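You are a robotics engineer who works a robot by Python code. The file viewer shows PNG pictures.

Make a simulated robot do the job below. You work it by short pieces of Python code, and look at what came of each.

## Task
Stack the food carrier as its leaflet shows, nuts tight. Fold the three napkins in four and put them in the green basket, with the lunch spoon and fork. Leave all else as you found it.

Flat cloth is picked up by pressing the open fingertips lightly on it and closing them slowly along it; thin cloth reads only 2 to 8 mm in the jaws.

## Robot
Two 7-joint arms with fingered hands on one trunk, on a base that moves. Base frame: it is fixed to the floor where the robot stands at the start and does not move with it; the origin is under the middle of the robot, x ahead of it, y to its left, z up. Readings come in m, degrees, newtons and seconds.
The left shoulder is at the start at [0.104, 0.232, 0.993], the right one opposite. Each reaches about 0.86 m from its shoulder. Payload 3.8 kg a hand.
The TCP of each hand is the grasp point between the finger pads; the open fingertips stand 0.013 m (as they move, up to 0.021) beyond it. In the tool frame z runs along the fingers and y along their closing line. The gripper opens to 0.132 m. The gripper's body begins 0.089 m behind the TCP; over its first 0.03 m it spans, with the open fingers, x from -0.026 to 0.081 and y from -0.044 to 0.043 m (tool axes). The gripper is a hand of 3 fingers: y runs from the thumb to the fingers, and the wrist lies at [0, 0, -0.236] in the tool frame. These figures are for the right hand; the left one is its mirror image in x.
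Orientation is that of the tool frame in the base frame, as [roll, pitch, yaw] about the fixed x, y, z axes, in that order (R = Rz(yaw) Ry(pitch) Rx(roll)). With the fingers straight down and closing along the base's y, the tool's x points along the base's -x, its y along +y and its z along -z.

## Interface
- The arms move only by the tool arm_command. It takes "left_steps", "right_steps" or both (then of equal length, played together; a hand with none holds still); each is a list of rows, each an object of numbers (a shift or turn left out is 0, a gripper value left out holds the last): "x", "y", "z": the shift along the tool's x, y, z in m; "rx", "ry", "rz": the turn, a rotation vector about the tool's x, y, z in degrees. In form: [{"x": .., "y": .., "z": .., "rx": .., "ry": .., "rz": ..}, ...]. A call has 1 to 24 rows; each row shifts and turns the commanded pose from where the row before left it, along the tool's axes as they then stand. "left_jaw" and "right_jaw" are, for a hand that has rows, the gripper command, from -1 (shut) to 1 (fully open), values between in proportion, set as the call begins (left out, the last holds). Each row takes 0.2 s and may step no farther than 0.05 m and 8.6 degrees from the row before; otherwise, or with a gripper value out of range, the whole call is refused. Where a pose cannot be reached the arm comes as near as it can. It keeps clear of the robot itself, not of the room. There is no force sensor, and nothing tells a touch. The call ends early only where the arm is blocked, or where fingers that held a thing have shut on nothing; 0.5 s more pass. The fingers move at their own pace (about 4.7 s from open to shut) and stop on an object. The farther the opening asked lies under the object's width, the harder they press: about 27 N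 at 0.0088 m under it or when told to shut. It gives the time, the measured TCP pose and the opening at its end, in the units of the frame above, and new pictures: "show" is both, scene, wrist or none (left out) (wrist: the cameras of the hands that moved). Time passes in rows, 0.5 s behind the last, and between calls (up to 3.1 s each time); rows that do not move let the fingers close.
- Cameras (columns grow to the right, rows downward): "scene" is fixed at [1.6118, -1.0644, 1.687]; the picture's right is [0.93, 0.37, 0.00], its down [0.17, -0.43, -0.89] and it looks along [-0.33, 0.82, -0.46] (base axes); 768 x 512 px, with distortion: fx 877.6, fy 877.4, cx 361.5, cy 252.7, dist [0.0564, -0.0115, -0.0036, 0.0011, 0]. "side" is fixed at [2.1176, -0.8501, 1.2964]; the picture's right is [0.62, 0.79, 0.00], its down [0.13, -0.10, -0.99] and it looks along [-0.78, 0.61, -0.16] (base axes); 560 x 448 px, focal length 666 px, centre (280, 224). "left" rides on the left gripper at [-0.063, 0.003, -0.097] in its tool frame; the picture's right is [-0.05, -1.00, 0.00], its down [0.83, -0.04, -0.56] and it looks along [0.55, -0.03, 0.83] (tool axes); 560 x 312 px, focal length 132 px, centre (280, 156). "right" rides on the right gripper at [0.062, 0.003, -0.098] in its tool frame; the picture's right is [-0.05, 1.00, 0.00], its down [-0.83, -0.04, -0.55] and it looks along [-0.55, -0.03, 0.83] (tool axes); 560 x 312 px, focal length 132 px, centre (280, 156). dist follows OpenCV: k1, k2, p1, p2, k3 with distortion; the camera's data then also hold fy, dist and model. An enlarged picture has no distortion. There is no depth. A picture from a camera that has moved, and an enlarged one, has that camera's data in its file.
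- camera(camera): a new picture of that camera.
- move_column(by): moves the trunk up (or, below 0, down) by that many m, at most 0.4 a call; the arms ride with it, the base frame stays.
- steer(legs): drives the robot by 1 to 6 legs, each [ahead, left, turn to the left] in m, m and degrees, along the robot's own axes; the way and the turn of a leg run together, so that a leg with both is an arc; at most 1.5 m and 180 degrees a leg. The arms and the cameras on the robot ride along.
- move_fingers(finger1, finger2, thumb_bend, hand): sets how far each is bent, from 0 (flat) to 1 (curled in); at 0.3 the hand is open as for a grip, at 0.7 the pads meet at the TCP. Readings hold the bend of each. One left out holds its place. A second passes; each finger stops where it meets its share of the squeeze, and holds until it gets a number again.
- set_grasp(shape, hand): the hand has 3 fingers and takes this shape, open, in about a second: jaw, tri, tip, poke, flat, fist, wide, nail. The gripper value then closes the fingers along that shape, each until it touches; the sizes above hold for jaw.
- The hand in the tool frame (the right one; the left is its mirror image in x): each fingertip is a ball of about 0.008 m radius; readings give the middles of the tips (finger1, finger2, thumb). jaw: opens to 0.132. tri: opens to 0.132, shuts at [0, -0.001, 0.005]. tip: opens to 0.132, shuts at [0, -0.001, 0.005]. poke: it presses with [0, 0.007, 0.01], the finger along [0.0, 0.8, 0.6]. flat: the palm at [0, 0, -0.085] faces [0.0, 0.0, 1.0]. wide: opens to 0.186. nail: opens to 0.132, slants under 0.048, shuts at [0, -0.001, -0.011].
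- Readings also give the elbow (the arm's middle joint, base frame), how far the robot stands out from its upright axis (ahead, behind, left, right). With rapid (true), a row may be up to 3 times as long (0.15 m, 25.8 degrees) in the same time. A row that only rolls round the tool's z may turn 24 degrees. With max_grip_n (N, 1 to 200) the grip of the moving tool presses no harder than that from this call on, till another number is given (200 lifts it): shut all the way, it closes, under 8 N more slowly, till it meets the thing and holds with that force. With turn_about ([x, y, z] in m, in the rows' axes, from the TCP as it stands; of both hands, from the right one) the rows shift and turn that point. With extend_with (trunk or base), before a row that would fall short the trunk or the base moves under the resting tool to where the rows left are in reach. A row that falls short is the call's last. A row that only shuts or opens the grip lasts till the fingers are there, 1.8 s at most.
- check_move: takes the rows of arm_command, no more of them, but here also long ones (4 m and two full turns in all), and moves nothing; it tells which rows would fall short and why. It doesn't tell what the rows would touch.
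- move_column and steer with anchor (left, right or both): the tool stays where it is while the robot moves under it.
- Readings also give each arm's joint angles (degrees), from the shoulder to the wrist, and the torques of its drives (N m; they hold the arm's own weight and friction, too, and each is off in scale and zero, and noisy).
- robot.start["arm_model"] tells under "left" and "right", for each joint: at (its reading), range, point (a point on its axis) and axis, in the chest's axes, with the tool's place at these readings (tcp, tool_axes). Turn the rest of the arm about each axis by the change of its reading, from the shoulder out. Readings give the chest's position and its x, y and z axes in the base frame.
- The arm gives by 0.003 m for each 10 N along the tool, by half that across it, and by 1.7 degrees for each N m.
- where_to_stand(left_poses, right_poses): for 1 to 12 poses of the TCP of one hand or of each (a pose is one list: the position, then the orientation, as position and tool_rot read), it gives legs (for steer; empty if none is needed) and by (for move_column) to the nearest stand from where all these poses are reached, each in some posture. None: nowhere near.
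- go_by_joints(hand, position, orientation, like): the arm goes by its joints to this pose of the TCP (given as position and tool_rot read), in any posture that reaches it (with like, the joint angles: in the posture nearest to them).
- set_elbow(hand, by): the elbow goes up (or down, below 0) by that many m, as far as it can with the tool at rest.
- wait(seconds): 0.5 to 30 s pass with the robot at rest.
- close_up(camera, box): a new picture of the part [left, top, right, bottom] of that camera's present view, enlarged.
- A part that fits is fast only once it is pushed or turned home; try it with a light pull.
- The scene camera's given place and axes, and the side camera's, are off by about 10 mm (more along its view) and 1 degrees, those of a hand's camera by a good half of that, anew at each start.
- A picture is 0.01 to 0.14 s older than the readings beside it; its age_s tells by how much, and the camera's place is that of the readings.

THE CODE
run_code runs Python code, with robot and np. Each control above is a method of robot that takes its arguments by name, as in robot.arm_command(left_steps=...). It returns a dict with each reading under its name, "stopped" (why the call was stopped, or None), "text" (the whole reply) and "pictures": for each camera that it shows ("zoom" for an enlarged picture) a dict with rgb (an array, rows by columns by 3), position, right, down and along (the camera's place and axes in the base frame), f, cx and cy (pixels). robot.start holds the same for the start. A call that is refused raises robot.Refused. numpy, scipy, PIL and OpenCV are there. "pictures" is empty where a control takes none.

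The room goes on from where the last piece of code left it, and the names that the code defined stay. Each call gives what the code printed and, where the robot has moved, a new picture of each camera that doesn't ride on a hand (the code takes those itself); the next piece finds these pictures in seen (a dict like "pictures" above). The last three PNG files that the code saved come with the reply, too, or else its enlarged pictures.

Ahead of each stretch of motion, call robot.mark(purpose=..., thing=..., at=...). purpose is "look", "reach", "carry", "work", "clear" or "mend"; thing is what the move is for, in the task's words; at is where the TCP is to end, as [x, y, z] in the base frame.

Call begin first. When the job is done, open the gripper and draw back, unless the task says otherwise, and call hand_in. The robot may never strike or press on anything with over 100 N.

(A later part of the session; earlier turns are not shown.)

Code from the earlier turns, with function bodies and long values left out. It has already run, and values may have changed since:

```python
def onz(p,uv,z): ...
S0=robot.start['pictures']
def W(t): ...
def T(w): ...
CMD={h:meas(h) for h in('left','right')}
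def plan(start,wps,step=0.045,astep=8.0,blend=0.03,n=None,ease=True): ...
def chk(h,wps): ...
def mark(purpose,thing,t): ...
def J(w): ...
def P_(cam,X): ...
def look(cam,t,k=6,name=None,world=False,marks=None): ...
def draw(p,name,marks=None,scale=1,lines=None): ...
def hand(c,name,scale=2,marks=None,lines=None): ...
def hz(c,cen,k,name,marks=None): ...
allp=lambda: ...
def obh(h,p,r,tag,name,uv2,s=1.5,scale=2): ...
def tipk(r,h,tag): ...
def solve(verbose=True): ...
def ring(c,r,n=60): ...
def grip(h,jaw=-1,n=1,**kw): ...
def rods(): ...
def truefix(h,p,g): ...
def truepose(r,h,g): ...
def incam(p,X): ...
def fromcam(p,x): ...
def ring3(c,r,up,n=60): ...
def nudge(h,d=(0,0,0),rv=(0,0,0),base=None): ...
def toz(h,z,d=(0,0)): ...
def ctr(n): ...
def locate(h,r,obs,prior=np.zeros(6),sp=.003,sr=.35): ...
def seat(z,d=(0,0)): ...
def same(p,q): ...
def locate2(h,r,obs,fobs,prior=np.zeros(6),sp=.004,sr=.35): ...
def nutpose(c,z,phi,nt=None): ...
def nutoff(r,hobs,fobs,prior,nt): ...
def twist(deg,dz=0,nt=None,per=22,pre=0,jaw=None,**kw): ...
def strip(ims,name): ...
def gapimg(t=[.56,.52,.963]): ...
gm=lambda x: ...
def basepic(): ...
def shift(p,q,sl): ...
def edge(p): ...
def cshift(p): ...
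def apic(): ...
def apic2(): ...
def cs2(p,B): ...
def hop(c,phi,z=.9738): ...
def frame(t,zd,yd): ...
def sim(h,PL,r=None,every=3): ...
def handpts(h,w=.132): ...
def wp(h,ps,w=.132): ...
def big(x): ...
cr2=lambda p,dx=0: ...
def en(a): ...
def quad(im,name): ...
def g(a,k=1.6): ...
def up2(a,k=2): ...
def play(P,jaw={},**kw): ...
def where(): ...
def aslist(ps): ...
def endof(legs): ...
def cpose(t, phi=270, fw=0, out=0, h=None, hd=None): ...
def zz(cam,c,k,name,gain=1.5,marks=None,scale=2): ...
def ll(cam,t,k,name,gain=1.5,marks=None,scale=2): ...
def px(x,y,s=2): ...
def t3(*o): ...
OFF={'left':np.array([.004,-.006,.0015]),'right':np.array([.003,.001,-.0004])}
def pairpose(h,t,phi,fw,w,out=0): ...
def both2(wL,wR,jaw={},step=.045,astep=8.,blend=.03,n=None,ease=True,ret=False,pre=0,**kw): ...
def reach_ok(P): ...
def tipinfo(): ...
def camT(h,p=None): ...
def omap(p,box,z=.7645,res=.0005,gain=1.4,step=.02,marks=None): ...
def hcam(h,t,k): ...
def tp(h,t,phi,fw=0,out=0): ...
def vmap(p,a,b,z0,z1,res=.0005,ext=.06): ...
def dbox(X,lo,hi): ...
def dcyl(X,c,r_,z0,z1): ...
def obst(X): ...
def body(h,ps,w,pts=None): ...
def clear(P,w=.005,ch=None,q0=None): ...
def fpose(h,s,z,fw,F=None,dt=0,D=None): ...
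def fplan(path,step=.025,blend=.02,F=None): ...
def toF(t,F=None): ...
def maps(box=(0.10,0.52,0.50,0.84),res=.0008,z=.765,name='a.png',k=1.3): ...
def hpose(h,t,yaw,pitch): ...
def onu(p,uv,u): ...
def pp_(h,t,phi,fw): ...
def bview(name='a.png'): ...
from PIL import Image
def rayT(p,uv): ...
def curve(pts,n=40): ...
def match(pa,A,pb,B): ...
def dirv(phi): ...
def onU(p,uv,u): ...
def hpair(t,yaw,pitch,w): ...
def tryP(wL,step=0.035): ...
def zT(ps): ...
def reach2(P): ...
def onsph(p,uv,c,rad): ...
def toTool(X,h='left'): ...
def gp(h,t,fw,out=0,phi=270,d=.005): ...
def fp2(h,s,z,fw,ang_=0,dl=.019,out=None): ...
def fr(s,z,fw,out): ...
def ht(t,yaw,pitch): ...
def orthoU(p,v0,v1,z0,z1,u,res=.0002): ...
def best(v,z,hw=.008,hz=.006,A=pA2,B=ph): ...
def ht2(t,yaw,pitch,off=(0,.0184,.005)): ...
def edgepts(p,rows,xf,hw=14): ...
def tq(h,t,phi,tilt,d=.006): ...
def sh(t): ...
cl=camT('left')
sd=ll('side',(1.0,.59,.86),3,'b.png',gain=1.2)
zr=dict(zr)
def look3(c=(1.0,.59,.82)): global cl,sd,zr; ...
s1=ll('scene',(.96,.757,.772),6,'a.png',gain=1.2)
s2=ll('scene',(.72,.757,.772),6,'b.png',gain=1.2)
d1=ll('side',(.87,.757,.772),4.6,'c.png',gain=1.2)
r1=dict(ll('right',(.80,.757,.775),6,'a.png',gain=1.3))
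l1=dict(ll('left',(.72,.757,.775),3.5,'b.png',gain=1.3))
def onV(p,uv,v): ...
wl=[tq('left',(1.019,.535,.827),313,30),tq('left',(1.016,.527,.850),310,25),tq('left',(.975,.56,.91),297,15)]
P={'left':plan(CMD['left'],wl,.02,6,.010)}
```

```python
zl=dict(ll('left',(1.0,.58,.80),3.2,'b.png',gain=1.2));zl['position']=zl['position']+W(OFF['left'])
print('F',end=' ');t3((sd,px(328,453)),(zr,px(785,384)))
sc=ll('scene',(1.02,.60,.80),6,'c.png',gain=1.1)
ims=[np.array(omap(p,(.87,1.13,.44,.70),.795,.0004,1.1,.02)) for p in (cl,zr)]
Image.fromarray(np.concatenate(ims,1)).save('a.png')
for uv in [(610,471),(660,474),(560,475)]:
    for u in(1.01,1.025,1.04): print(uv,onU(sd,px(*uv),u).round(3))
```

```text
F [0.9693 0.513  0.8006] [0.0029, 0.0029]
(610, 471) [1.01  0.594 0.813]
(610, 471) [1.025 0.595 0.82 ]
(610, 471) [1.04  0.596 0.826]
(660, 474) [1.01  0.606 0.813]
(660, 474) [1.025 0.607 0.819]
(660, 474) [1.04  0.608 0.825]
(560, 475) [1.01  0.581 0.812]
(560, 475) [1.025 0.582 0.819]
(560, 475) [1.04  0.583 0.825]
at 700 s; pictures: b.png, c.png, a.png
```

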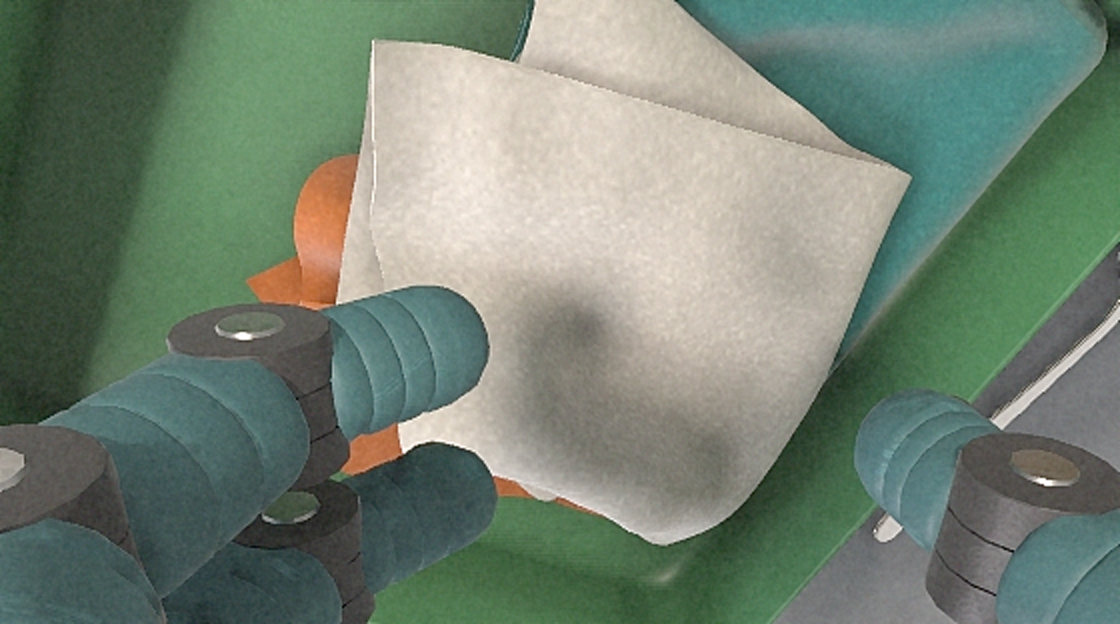

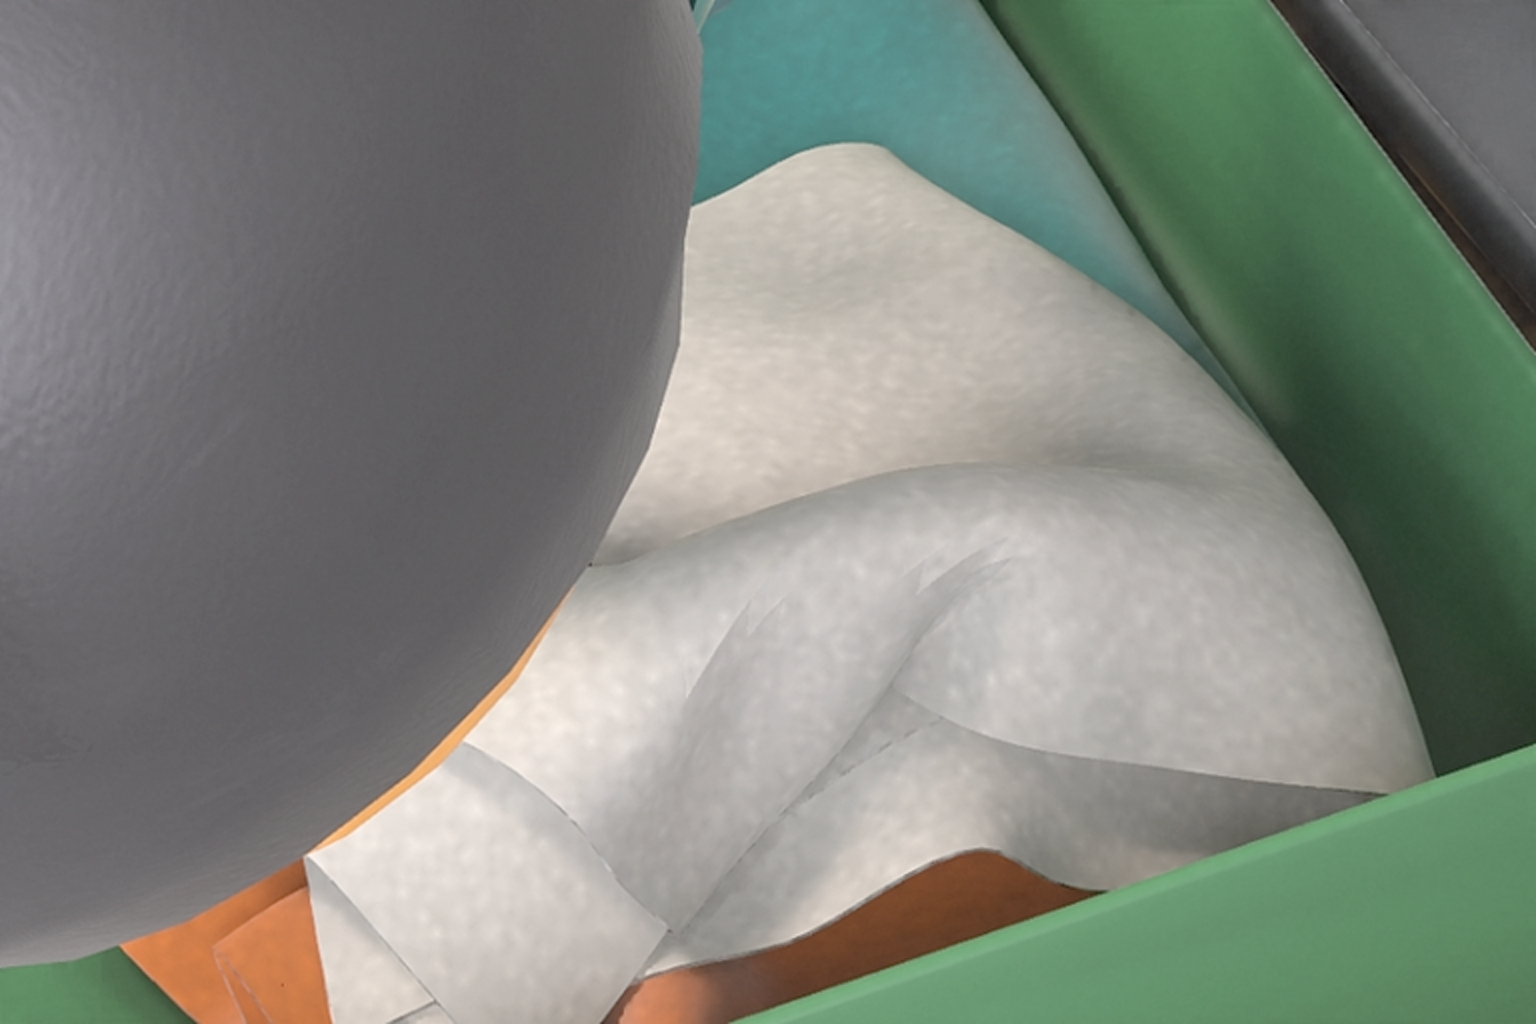

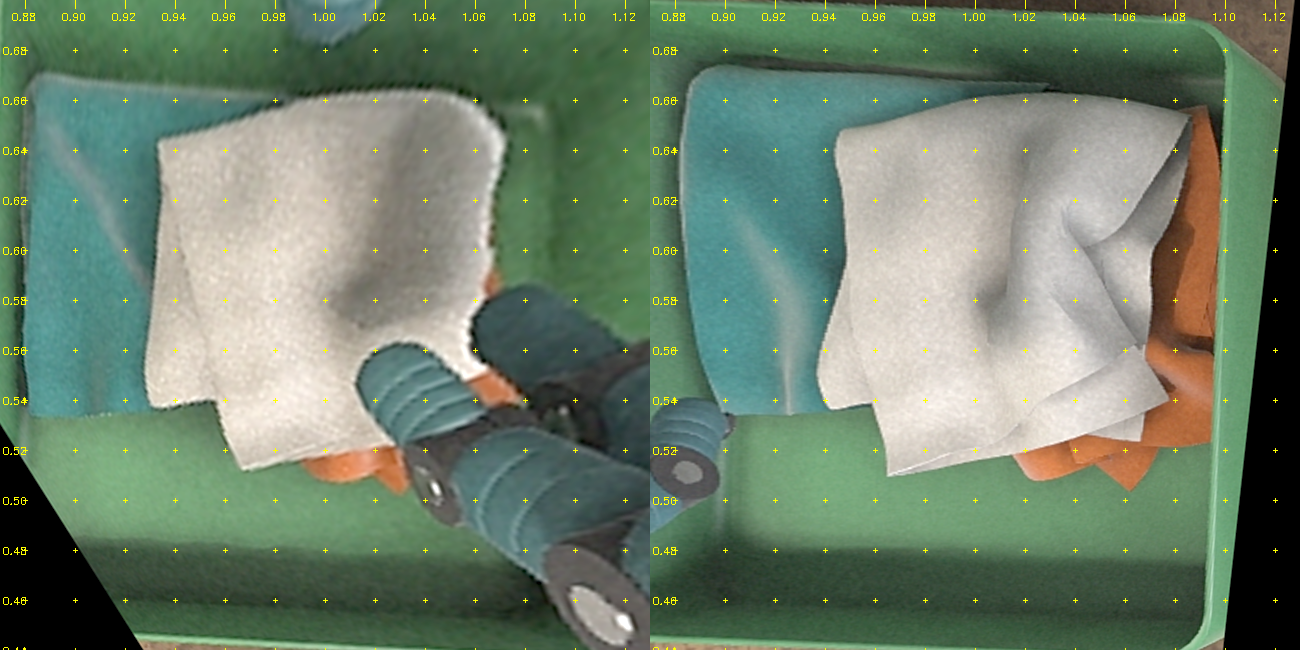

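```python
FK=np.array([.731,.7552,.7775]);SP=np.array([.952,.7568,.7805])
def hp(h,t,fw=0,phi=270): return gp(h,t,fw,0,phi)
wL=[hp('left',(.88,.64,.925),8,285),hp('left',(.76,.74,.89),2,273),hp('left',FK+[0,.002,.038])]
wR=[hp('right',(1.14,.66,1.03),7,265),hp('right',(1.0,.745,.93),3,269),hp('right',SP+[.005,.003,.075],1),hp('right',SP+[0,.002,.038])]
P=both2(wL,wR,ret=True,n=20)
print(reach2(P));
ws=np.maximum(.018,.131-.028*.2*np.arange(1,21))
for i in(8,12,15,17,19): print(i,ws[i].round(3),(T(P['right'][i][0])).round(3),end=' ');clear({'right':[P['right'][i]]},ws[i])
clear(P,.02)
clear({'left':[hp('left',FK+[0,.002,0])],'right':[hp('right',SP+[0,.002,0])]},.018)
print(np.array(handpts('left',.007)).round(4));print(np.array(handpts('left',.018)).round(4))
```

```text
True
8 0.081 [1.092 0.686 1.003] right {'shelf': (0.053, 0, 19)} ik 0.0 q [125, 60, -93, 95, 106, -81, -117] [125, 60, -93, 95, 106, -81, -117]
12 0.058 [1.022 0.729 0.953] right {'shelf': (0.015, 0, 23)} ik 0.0 q [121, 44, -93, 77, 106, -79, -122] [121, 44, -93, 77, 106, -79, -122]
15 0.041 [0.978 0.751 0.902] right {'shelf': (-0.005, 0, 24), 'basket': (0.069, 0, 0)} ik 0.0 q [117, 32, -94, 61, 106, -78, -127] [117, 32, -94, 61, 106, -78, -127]
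17 0.03 [0.956 0.758 0.859] right {'shelf': (0.024, 0, 25), 'basket': (0.045, 0, 0)} ik 0.0 q [113, 24, -94, 51, 105, -77, -130] [113, 24, -94, 51, 105, -77, -130]
19 0.019 [0.949 0.758 0.824] right {'shelf': (0.05, 0, 25), 'basket': (0.028, 0, 2)} ik 0.0 q [110, 20, -95, 46, 105, -75, -133] [110, 20, -95, 46, 105, -75, -133]
left {'carrier': (0.071, 19, 31), 'shelf': (0.015, 15, 24)} ik 0.0002 q [96, 38, -79, 66, -101, 79, 36] [111, 55, -77, 115, -88, 87, 127]
right {'shelf': (-0.005, 15, 24), 'basket': (0.028, 19, 8)} ik 0.0 q [110, 20, -94, 46, 105, -92, -133] [135, 91, -88, 119, 111, -75, -115]
hands 0.142
left {'carrier': (0.057, 0, 31)} ik 0.0 q [94, 48, -83, 63, -88, 74, 34] [94, 48, -83, 63, -88, 74, 34]
right {'basket': (0.015, 0, 10)} ik 0.0002 q [106, 17, -95, 42, 104, -73, -134] [106, 17, -95, 42, 104, -73, -134]
hands 0.145
[[ 0.012   0.0115  0.005 ]
 [ 0.012   0.0306 -0.015 ]
 [ 0.012   0.0431 -0.046 ]
 [ 0.012   0.03   -0.089 ]
 [-0.012   0.0115  0.005 ]
 [-0.012   0.0306 -0.015 ]
 [-0.012   0.0431 -0.046 ]
 [-0.012   0.03   -0.089 ]
 [ 0.     -0.0115  0.004 ]
 [ 0.     -0.0306 -0.017 ]
 [ 0.     -0.0431 -0.046 ]
 [ 0.     -0.03   -0.089 ]
 [-0.07    0.     -0.098 ]
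 [ 0.      0.     -0.1   ]
 [ 0.      0.     -0.236 ]]
[[ 0.012  0.017  0.005]
 [ 0.012  0.034 -0.015]
 [ 0.012  0.045 -0.046]
 [ 0.012  0.03  -0.089]
 [-0.012  0.017  0.005]
 [-0.012  0.034 -0.015]
 [-0.012  0.045 -0.046]
 [-0.012  0.03  -0.089]
 [ 0.    -0.017  0.004]
 [ 0.    -0.034 -0.017]
 [ 0.    -0.045 -0.046]
 [ 0.    -0.03  -0.089]
 [-0.07   0.    -0.098]
 [ 0.     0.    -0.1  ]
 [ 0.     0.    -0.236]]
at 700 s; pictures: scene, side
```

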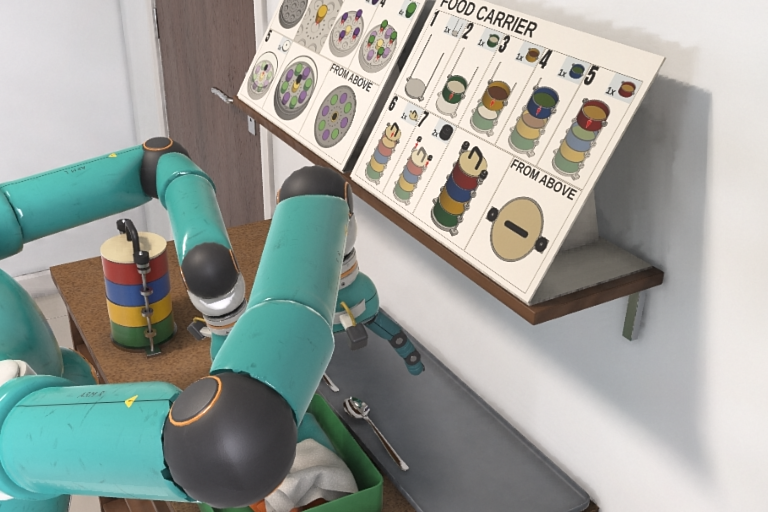

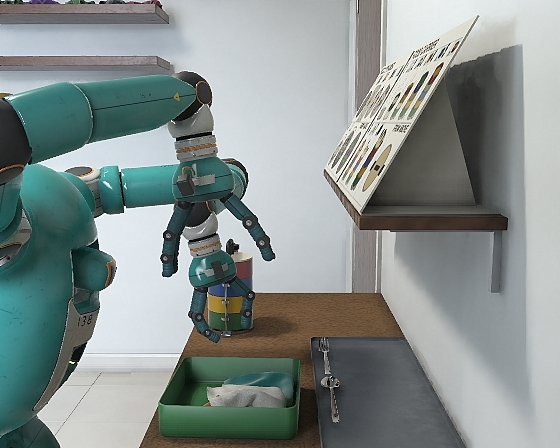

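```python
wL=[hp('left',(.88,.63,.90),13,286),hp('left',(.775,.725,.86),10,275),hp('left',FK+[.004,0,.055],4,271),hp('left',FK+[0,.002,.036])]
wR=[hp('right',(1.16,.63,1.0),13,264),hp('right',(1.04,.72,.905),14,268),hp('right',SP+[.022,.002,.075],8),hp('right',SP+[0,.002,.036],1)]
P=both2(wL,wR,ret=True,n=20)
print(reach2(P));
for i in(8,12,14,16,18,19): print(i,ws[i].round(3),(T(P['right'][i][0])).round(3),end=' ');clear({'right':[P['right'][i]]},ws[i])
clear(P,.025)
```

```text
True
8 0.081 [1.112 0.661 0.97 ] right {} ik 0.0001 q [124, 67, -95, 111, 94, -74, -105] [124, 67, -95, 111, 94, -74, -105]
12 0.058 [1.049 0.709 0.92 ] right {'shelf': (0.076, 0, 23), 'basket': (0.073, 0, 6)} ik 0.0 q [119, 52, -96, 97, 91, -69, -107] [119, 52, -96, 97, 91, -69, -107]
14 0.047 [1.016 0.73  0.894] right {'shelf': (0.055, 0, 24), 'basket': (0.051, 0, 0)} ik 0.0 q [117, 44, -96, 86, 93, -68, -111] [117, 44, -96, 86, 93, -68, -111]
16 0.036 [0.982 0.75  0.869] right {'shelf': (0.04, 0, 24), 'basket': (0.041, 0, 0)} ik 0.0001 q [115, 35, -96, 72, 97, -69, -118] [115, 35, -96, 72, 97, -69, -118]
18 0.025 [0.955 0.758 0.832] right {'shelf': (0.048, 0, 25), 'basket': (0.029, 0, 2)} ik 0.0 q [111, 24, -95, 53, 102, -73, -128] [111, 24, -95, 53, 102, -73, -128]
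19 0.019 [0.949 0.758 0.822] right {'shelf': (0.053, 0, 25), 'basket': (0.027, 0, 8)} ik 0.0 q [110, 21, -95, 48, 104, -74, -131] [110, 21, -95, 48, 104, -74, -131]
left {'carrier': (0.074, 19, 31), 'shelf': (0.052, 17, 24), 'basket': (0.051, 9, 0)} ik 0.0001 q [97, 38, -81, 65, -101, 75, 35] [111, 57, -78, 115, -87, 88, 128]
right {'shelf': (0.04, 16, 24), 'basket': (0.025, 19, 2)} ik 0.0001 q [109, 21, -95, 48, 91, -92, -131] [135, 92, -88, 121, 111, -69, -105]
hands 0.145
at 700 s; pictures: scene, side
```

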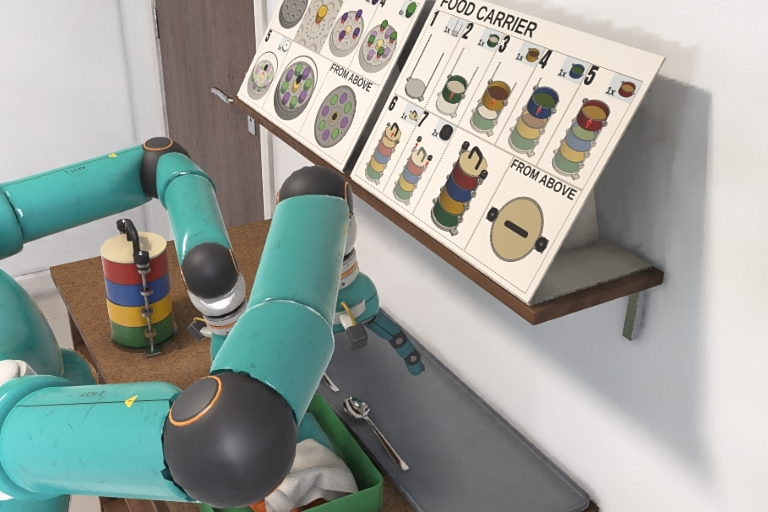

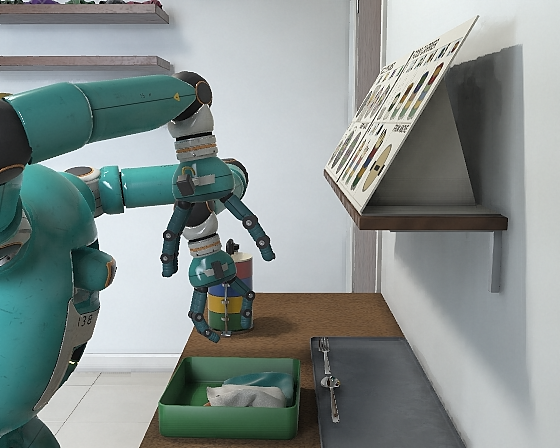

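```python
mark('reach','fork and spoon',FK+[0,0,.005])
r=play(P,{'left':J(.018),'right':J(.018)});tipinfo()
def zh(h,t,k,name,gain=1.3,marks=None):
    p=dict(ll(h,np.array(t)-OFF[h],k,name,gain,marks));p['position']=p['position']+W(OFF[h]);return p
zl=zh('left',FK+[0,0,.015],3,'a.png');zr=zh('right',SP+[0,0,.015],3,'b.png')
sd=ll('side',(.87,.757,.79),4.2,'c.png',gain=1.2)
```

```text
t 704.8 stopped None
  left T [0.7268 0.7633 0.8175] phi 270.2 z [ 0.002 -0.002 -1.   ] w 0.0173 err [-0.0002  0.0001  0.0005] 0.2 q [ 96.  50. -81.  65. -87.  78.  35.] elb [0.583 0.508 1.115]
  right T [0.9485 0.7573 0.8224] phi 270.0 z [ 0.     0.016 -1.   ] w 0.0186 err [-0.0005 -0.0004  0.0005] 0.1 q [ 109.   21.  -92.   48.  101.  -75. -131.] elb [1.147 0.54  1.125]
left [[0.7188, 0.7402, 0.8141], [0.7423, 0.7406, 0.8135], [0.7313, 0.7751, 0.8148]] [18.41, 5.2, 6.06, -0.29, -0.01, 0.09, 0.14] [0.65, 0.65, 0.65]
right [[0.9628, 0.7431, 0.817], [0.9393, 0.7416, 0.8164], [0.9515, 0.7762, 0.8191]] [23.18, 5.12, 4.27, -1.38, -0.15, 0.14, -0.01] [0.65, 0.65, 0.64]
at 705 s; pictures: scene, side, a.png, b.png, c.png
```

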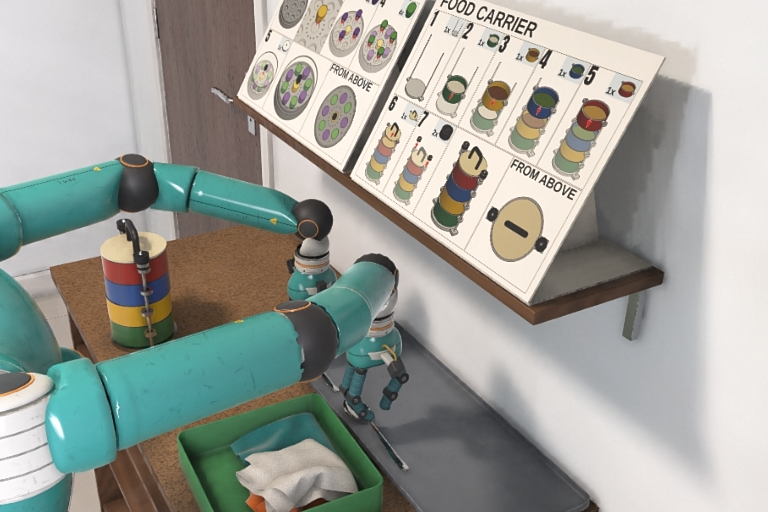

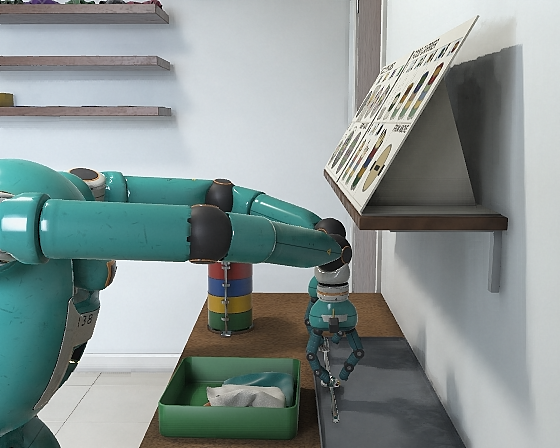

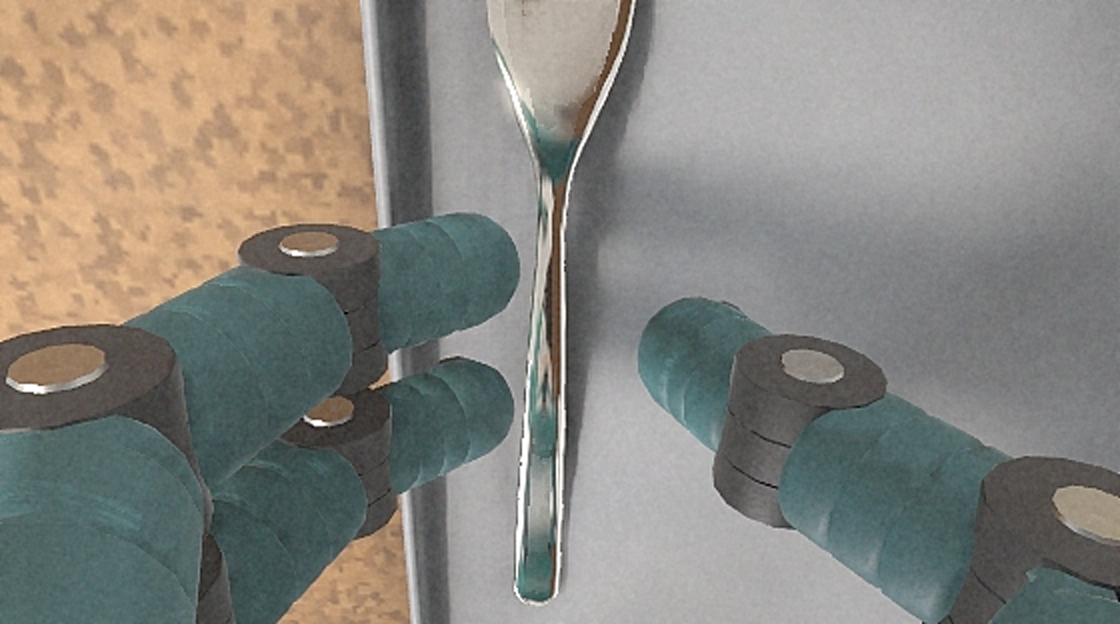

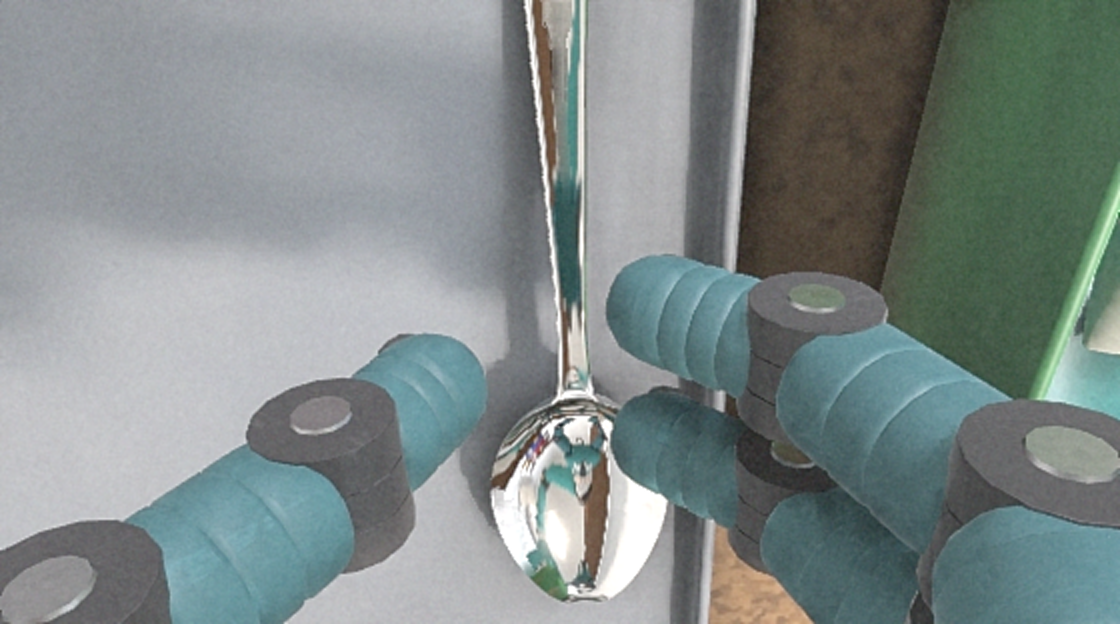

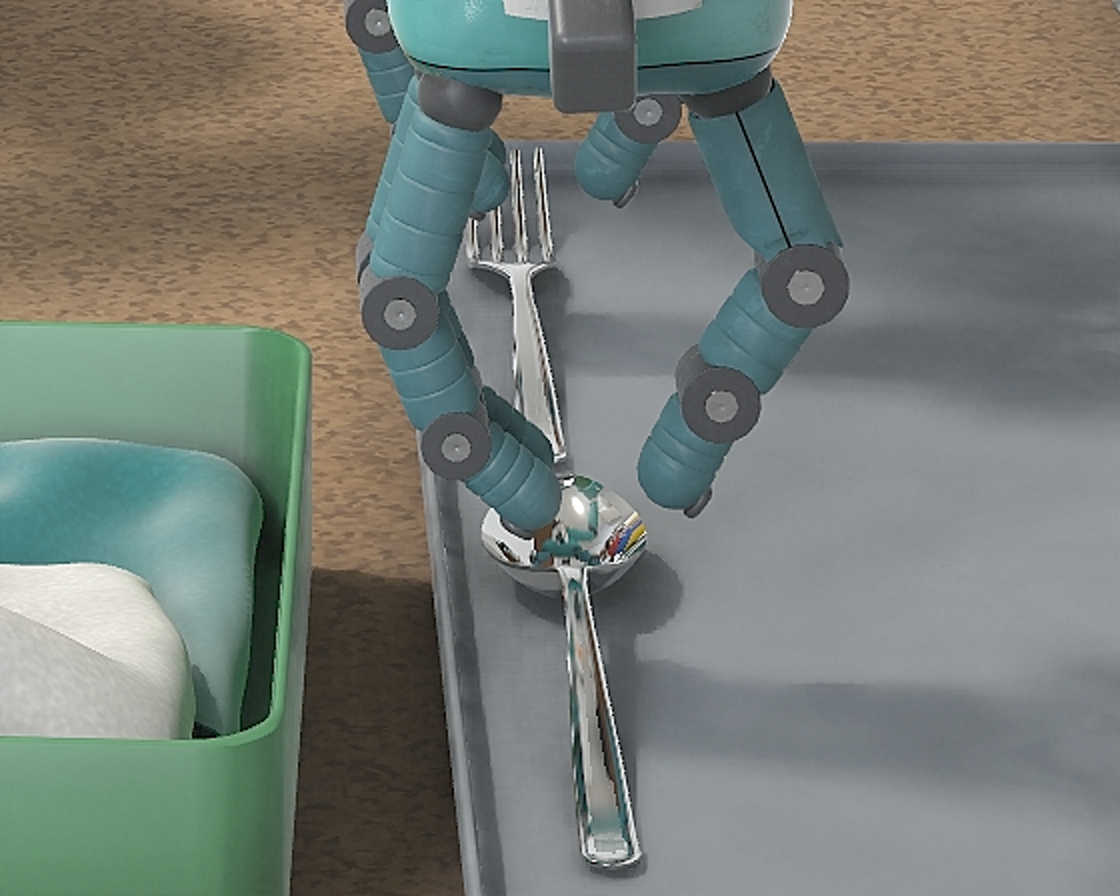

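```python
print('side R finger',onU(sd,px(527,497),.963).round(4),'thumb',onU(sd,px(672,474),.9515).round(4))
print('side L finger',onU(sd,px(478,183),.742).round(4),'thumb',onU(sd,px(604,171),.731).round(4))
print('R thumb 3d',end=' ');t3((sd,px(672,474)),(zr,px(434,385)))
print('R finger 3d',end=' ');t3((sd,px(527,497)),(zr,px(660,307)))
print('L thumb 3d',end=' ');t3((sd,px(604,171)),(zl,px(690,350)))
print('L finger 3d',end=' ');t3((sd,px(478,183)),(zl,px(465,403)))
def oz(p,uv,z): return T(onz(p,px(*uv),z)).round(4)
print('L cam tips',oz(zl,(467,265),.8141),oz(zl,(465,403),.8135),oz(zl,(690,350),.8148))
print('L cam fork',oz(zl,(554,180),.778),oz(zl,(549,260),.778),oz(zl,(546,350),.7765),oz(zl,(537,603),.770))
print('L cam rim',oz(zl,(376,200),.778),oz(zl,(386,200),.778),oz(zl,(432,200),.767))
print('R cam tips',oz(zr,(660,307),.817),oz(zr,(660,438),.8164),oz(zr,(434,385),.819))
print('R cam spoon',oz(zr,(567,200),.779),oz(zr,(572,300),.7815),oz(zr,(575,392),.7835),oz(zr,(583,600),.783))
print('R cam rim',oz(zr,(741,200),.778),oz(zr,(731,200),.778),oz(zr,(688,200),.767))
print('spoon neck',end=' ');t3((sd,px(572,566)),(zr,px(575,394)))
print('fork end',end=' ');t3((d1,px(543,384)),(zl,px(537,603)))
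```

```text
side R finger [0.963  0.7436 0.8149] thumb [0.9515 0.7775 0.816 ]
side L finger [0.742  0.7423 0.8139] thumb [0.731  0.7766 0.8136]
R thumb 3d [0.9508 0.7771 0.8157] [0.0005, 0.0005]
R finger 3d [0.9627 0.7428 0.815 ] [0.0009, 0.0009]
L thumb 3d [0.7268 0.7758 0.812 ] [0.0011, 0.0011]
L finger 3d [0.7377 0.7416 0.8125] [0.0009, 0.0009]
L cam tips [0.714  0.7417 0.8141] [0.737  0.7409 0.8135] [0.7252 0.7741 0.8148]
L cam fork [0.7126 0.753  0.778 ] [0.7275 0.7528 0.778 ] [0.7473 0.7529 0.7765] [0.8269 0.7534 0.77  ]
L cam rim [0.7179 0.7216 0.778 ] [0.7178 0.7234 0.778 ] [0.7211 0.7298 0.767 ]
R cam tips [0.9635 0.7422 0.817 ] [0.9397 0.7415 0.8164] [0.953  0.7758 0.819 ]
R cam spoon [0.9662 0.7549 0.779 ] [0.9472 0.7547 0.7815] [0.9272 0.7548 0.7835] [0.865  0.7548 0.783 ]
R cam rim [0.9643 0.7232 0.778 ] [0.9643 0.7251 0.778 ] [0.9606 0.7312 0.767 ]
spoon neck [0.9268 0.7556 0.7835] [0.0008, 0.0008]
fork end [0.8269 0.7545 0.7701] [0.001, 0.001]
at 705 s; pictures: none, as the robot has not moved
```

```python
GL=np.array([.732,.7545,.7788]);GR=np.array([.9525,.7566,.7822])
wL=[hp('left',GL+[0,0,.02]),hp('left',GL)];wR=[hp('right',GR+[0,0,.02]),hp('right',GR)]
P=both2(wL,wR,ret=True,step=.013,blend=.008)
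print(len(P['left']),reach2(P));clear(P,.018)
r=play(P);tipinfo()
zl=zh('left',FK,3,'a.png');zr=zh('right',SP,3,'b.png')
sd=ll('side',(.87,.757,.78),4.6,'c.png',gain=1.2)
```

```text
4 True
left {'carrier': (0.056, 3, 31), 'shelf': (0.062, 0, 25)} ik 0.0001 q [94, 48, -82, 64, -89, 75, 35] [96, 50, -81, 65, -88, 77, 36]
right {'shelf': (0.058, 0, 25), 'basket': (0.014, 3, 10)} ik 0.0002 q [105, 18, -93, 43, 101, -75, -134] [108, 20, -92, 47, 101, -74, -132]
hands 0.145
t 706.0 stopped None
  left T [0.7279 0.7608 0.7823] phi 270.2 z [ 0.    -0.002 -1.   ] w 0.0173 err [-0.0001  0.0003 -0.    ] 0.2 q [ 94.  48. -82.  64. -89.  75.  35.] elb [0.587 0.509 1.096]
  right T [0.9495 0.7556 0.7882] phi 270.0 z [ 0.002 -0.    -1.   ] w 0.0186 err [-0.      0.      0.0006] 0.1 q [ 105.   18.  -92.   43.  100.  -74. -133.] elb [1.138 0.536 1.102]
left [[0.72, 0.7377, 0.7789], [0.7435, 0.7381, 0.7783], [0.7325, 0.7726, 0.7796]] [18.82, 5.79, 6.13, -0.06, -0.01, 0.08, 0.14] [0.65, 0.65, 0.65]
right [[0.9638, 0.7413, 0.783], [0.9403, 0.7398, 0.7825], [0.9525, 0.7744, 0.7846]] [23.91, 4.91, 4.13, -1.38, 0.0, 0.09, -0.06] [0.65, 0.65, 0.64]
at 706 s; pictures: scene, side, a.png, b.png, c.png
```

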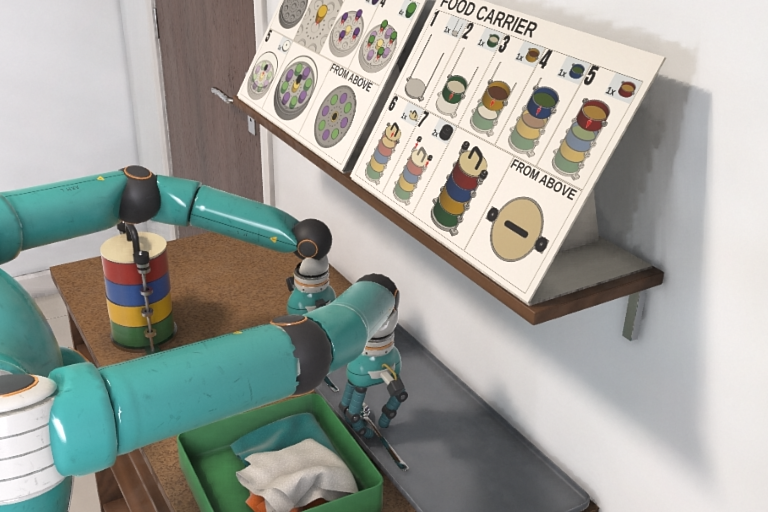

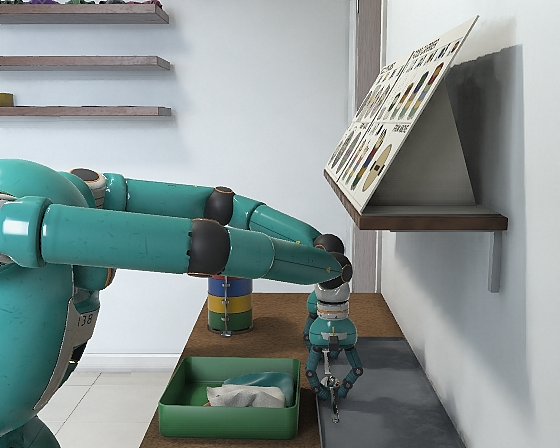

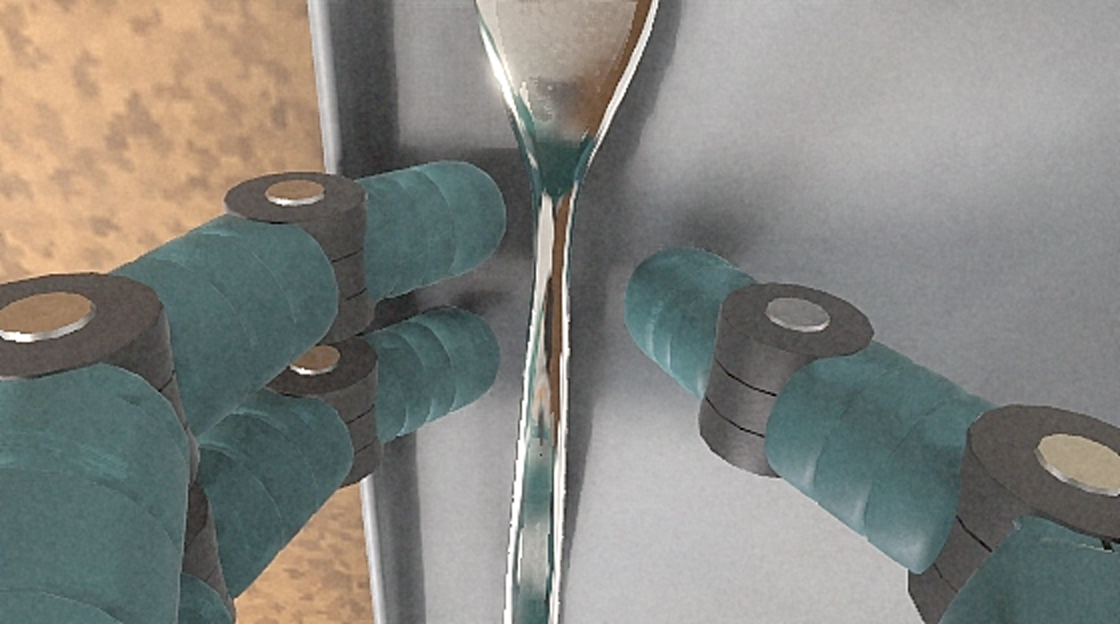

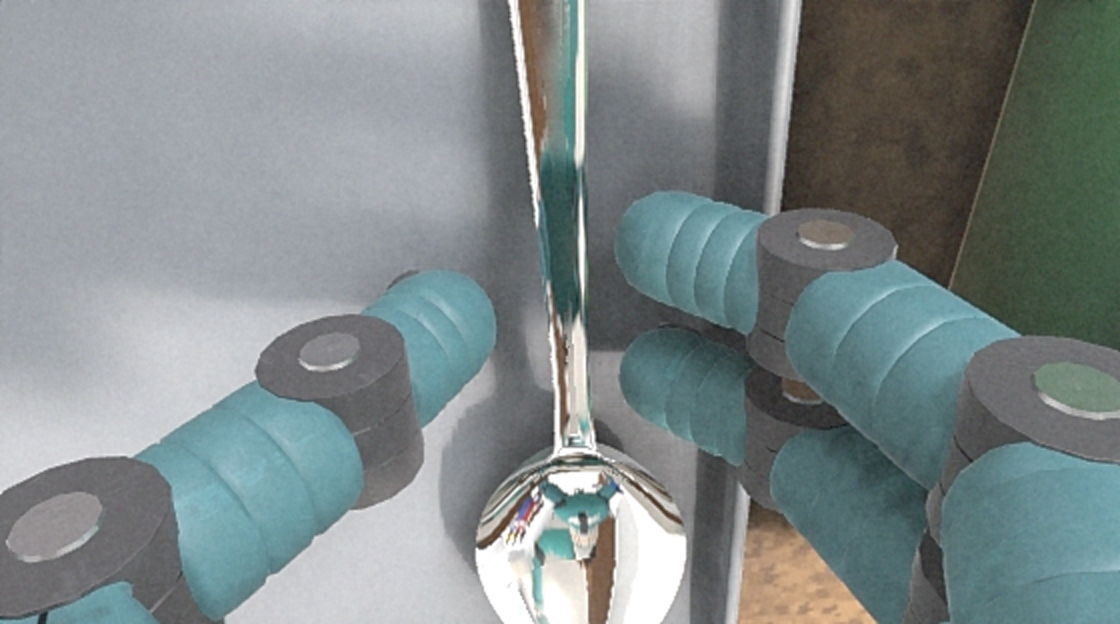

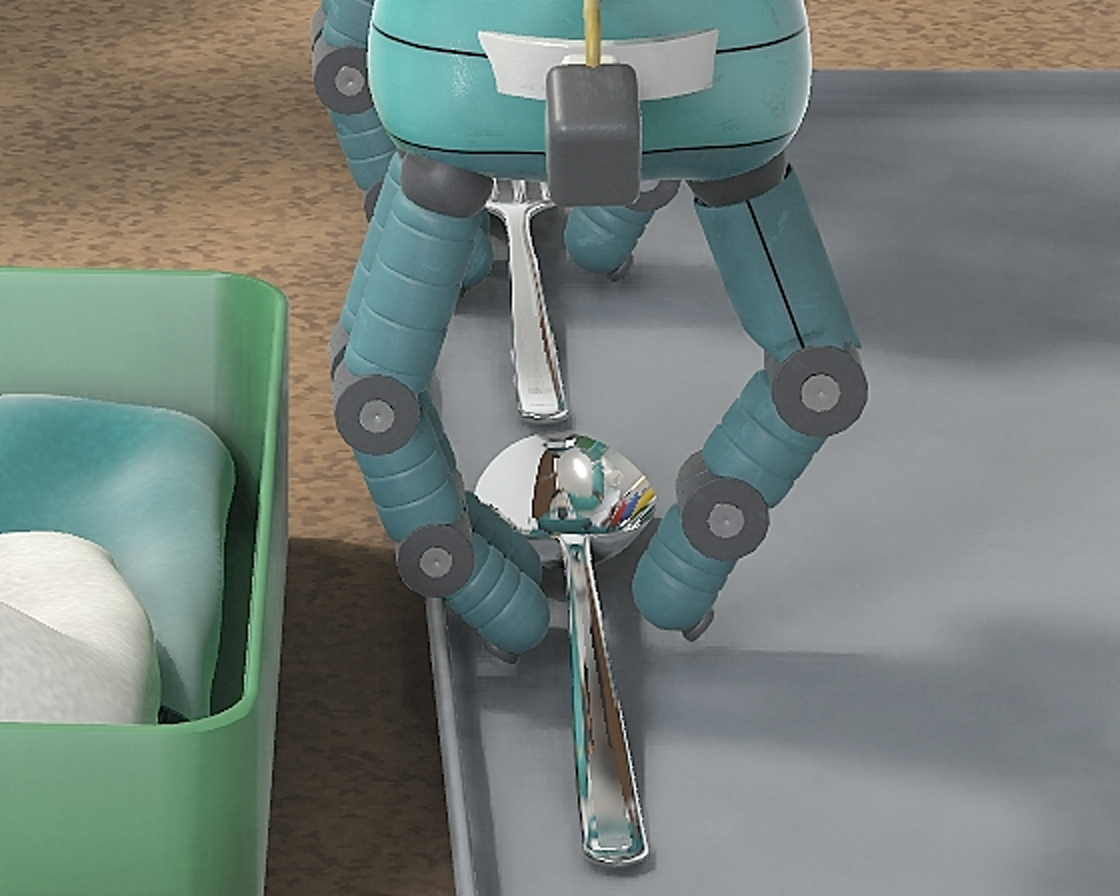

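```python
print('R thumb 3d',end=' ');t3((sd,px(669,594)),(zr,px(444,322)))
print('R finger 3d',end=' ');t3((sd,px(513,618)),(zr,px(668,244)))
print('spoon neck',end=' ');t3((sd,px(577,535)),(zr,px(575,448)))
print('L thumb 3d',end=' ');t3((sd,px(597,242)),(zl,px(676,300)))
print('fork end',end=' ');t3((sd,px(543,419)),(s2,px(1088,906)))
# fork profile from the two left-camera pictures and the side-on one
for uv in [(555,200),(553,260),(549,330),(544,420),(536,560)]:
    o,d=rayT(zl,px(*uv))
    prof=np.array([[.6863,.7721],[.6963,.7744],[.708,.7784],[.7195,.7784],[.7395,.7765],[.7641,.7735],[.7911,.7708],[.829,.7695]])
    ts=np.linspace(.05,.25,2001);X=o+ts[:,None]*d;i=np.argmin(abs(X[:,2]-np.interp(X[:,0],*prof.T)));print(uv,X[i].round(4))
```

```text
R thumb 3d [0.9513 0.775  0.7805] [0.0, 0.0]
R finger 3d [0.963  0.7411 0.7802] [0.0006, 0.0006]
spoon neck [0.9268 0.7564 0.7834] [0.0008, 0.0008]
L thumb 3d [0.7285 0.7735 0.7766] [0.0009, 0.0009]
fork end [0.8291 0.7553 0.7704] [0.0003, 0.0003]
(555, 200) [0.7128 0.7533 0.7784]
(553, 260) [0.722  0.7536 0.7781]
(549, 330) [0.7345 0.7536 0.777 ]
(544, 420) [0.7536 0.7537 0.7748]
(536, 560) [0.7922 0.7539 0.7708]
at 706 s; pictures: none, as the robot has not moved
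```

```python
r=play({'left':[CMD['left']]*2,'right':[CMD['right']]*2},{'left':-1,'right':-1},max_grip_n=12);tipinfo()
zl=zh('left',FK,3,'a.png');zr=zh('right',SP,3,'b.png')
sd=ll('side',(.87,.757,.78),4.6,'c.png',gain=1.2)
```

```text
t 707.7 stopped None
  left T [0.7285 0.761  0.7862] phi 270.2 z [ 0.002  0.002 -1.   ] w 0.0008 err [0.0005 0.0005 0.0039] 0.2 q [ 94.  48. -82.  64. -89.  75.  35.] elb [0.586 0.509 1.098]
  right T [0.9497 0.755  0.7875] phi 269.9 z [ 0.002 -0.    -1.   ] w 0.0016 err [ 0.0002 -0.0006 -0.0001] 0.1 q [ 105.   18.  -92.   43.  100.  -74. -133.] elb [1.137 0.537 1.101]
left [[0.7205, 0.7484, 0.7835], [0.7444, 0.7486, 0.7832], [0.7328, 0.7594, 0.7849]] [15.7, 5.11, 4.61, -0.43, -0.16, -0.05, 0.09] [0.71, 0.71, 0.73]
right [[0.9647, 0.7467, 0.7823], [0.9404, 0.747, 0.7815], [0.9529, 0.7648, 0.7843]] [23.6, 4.47, 4.31, -1.96, -0.02, 0.06, -0.09] [0.69, 0.69, 0.69]
at 708 s; pictures: scene, side, a.png, b.png, c.png
```

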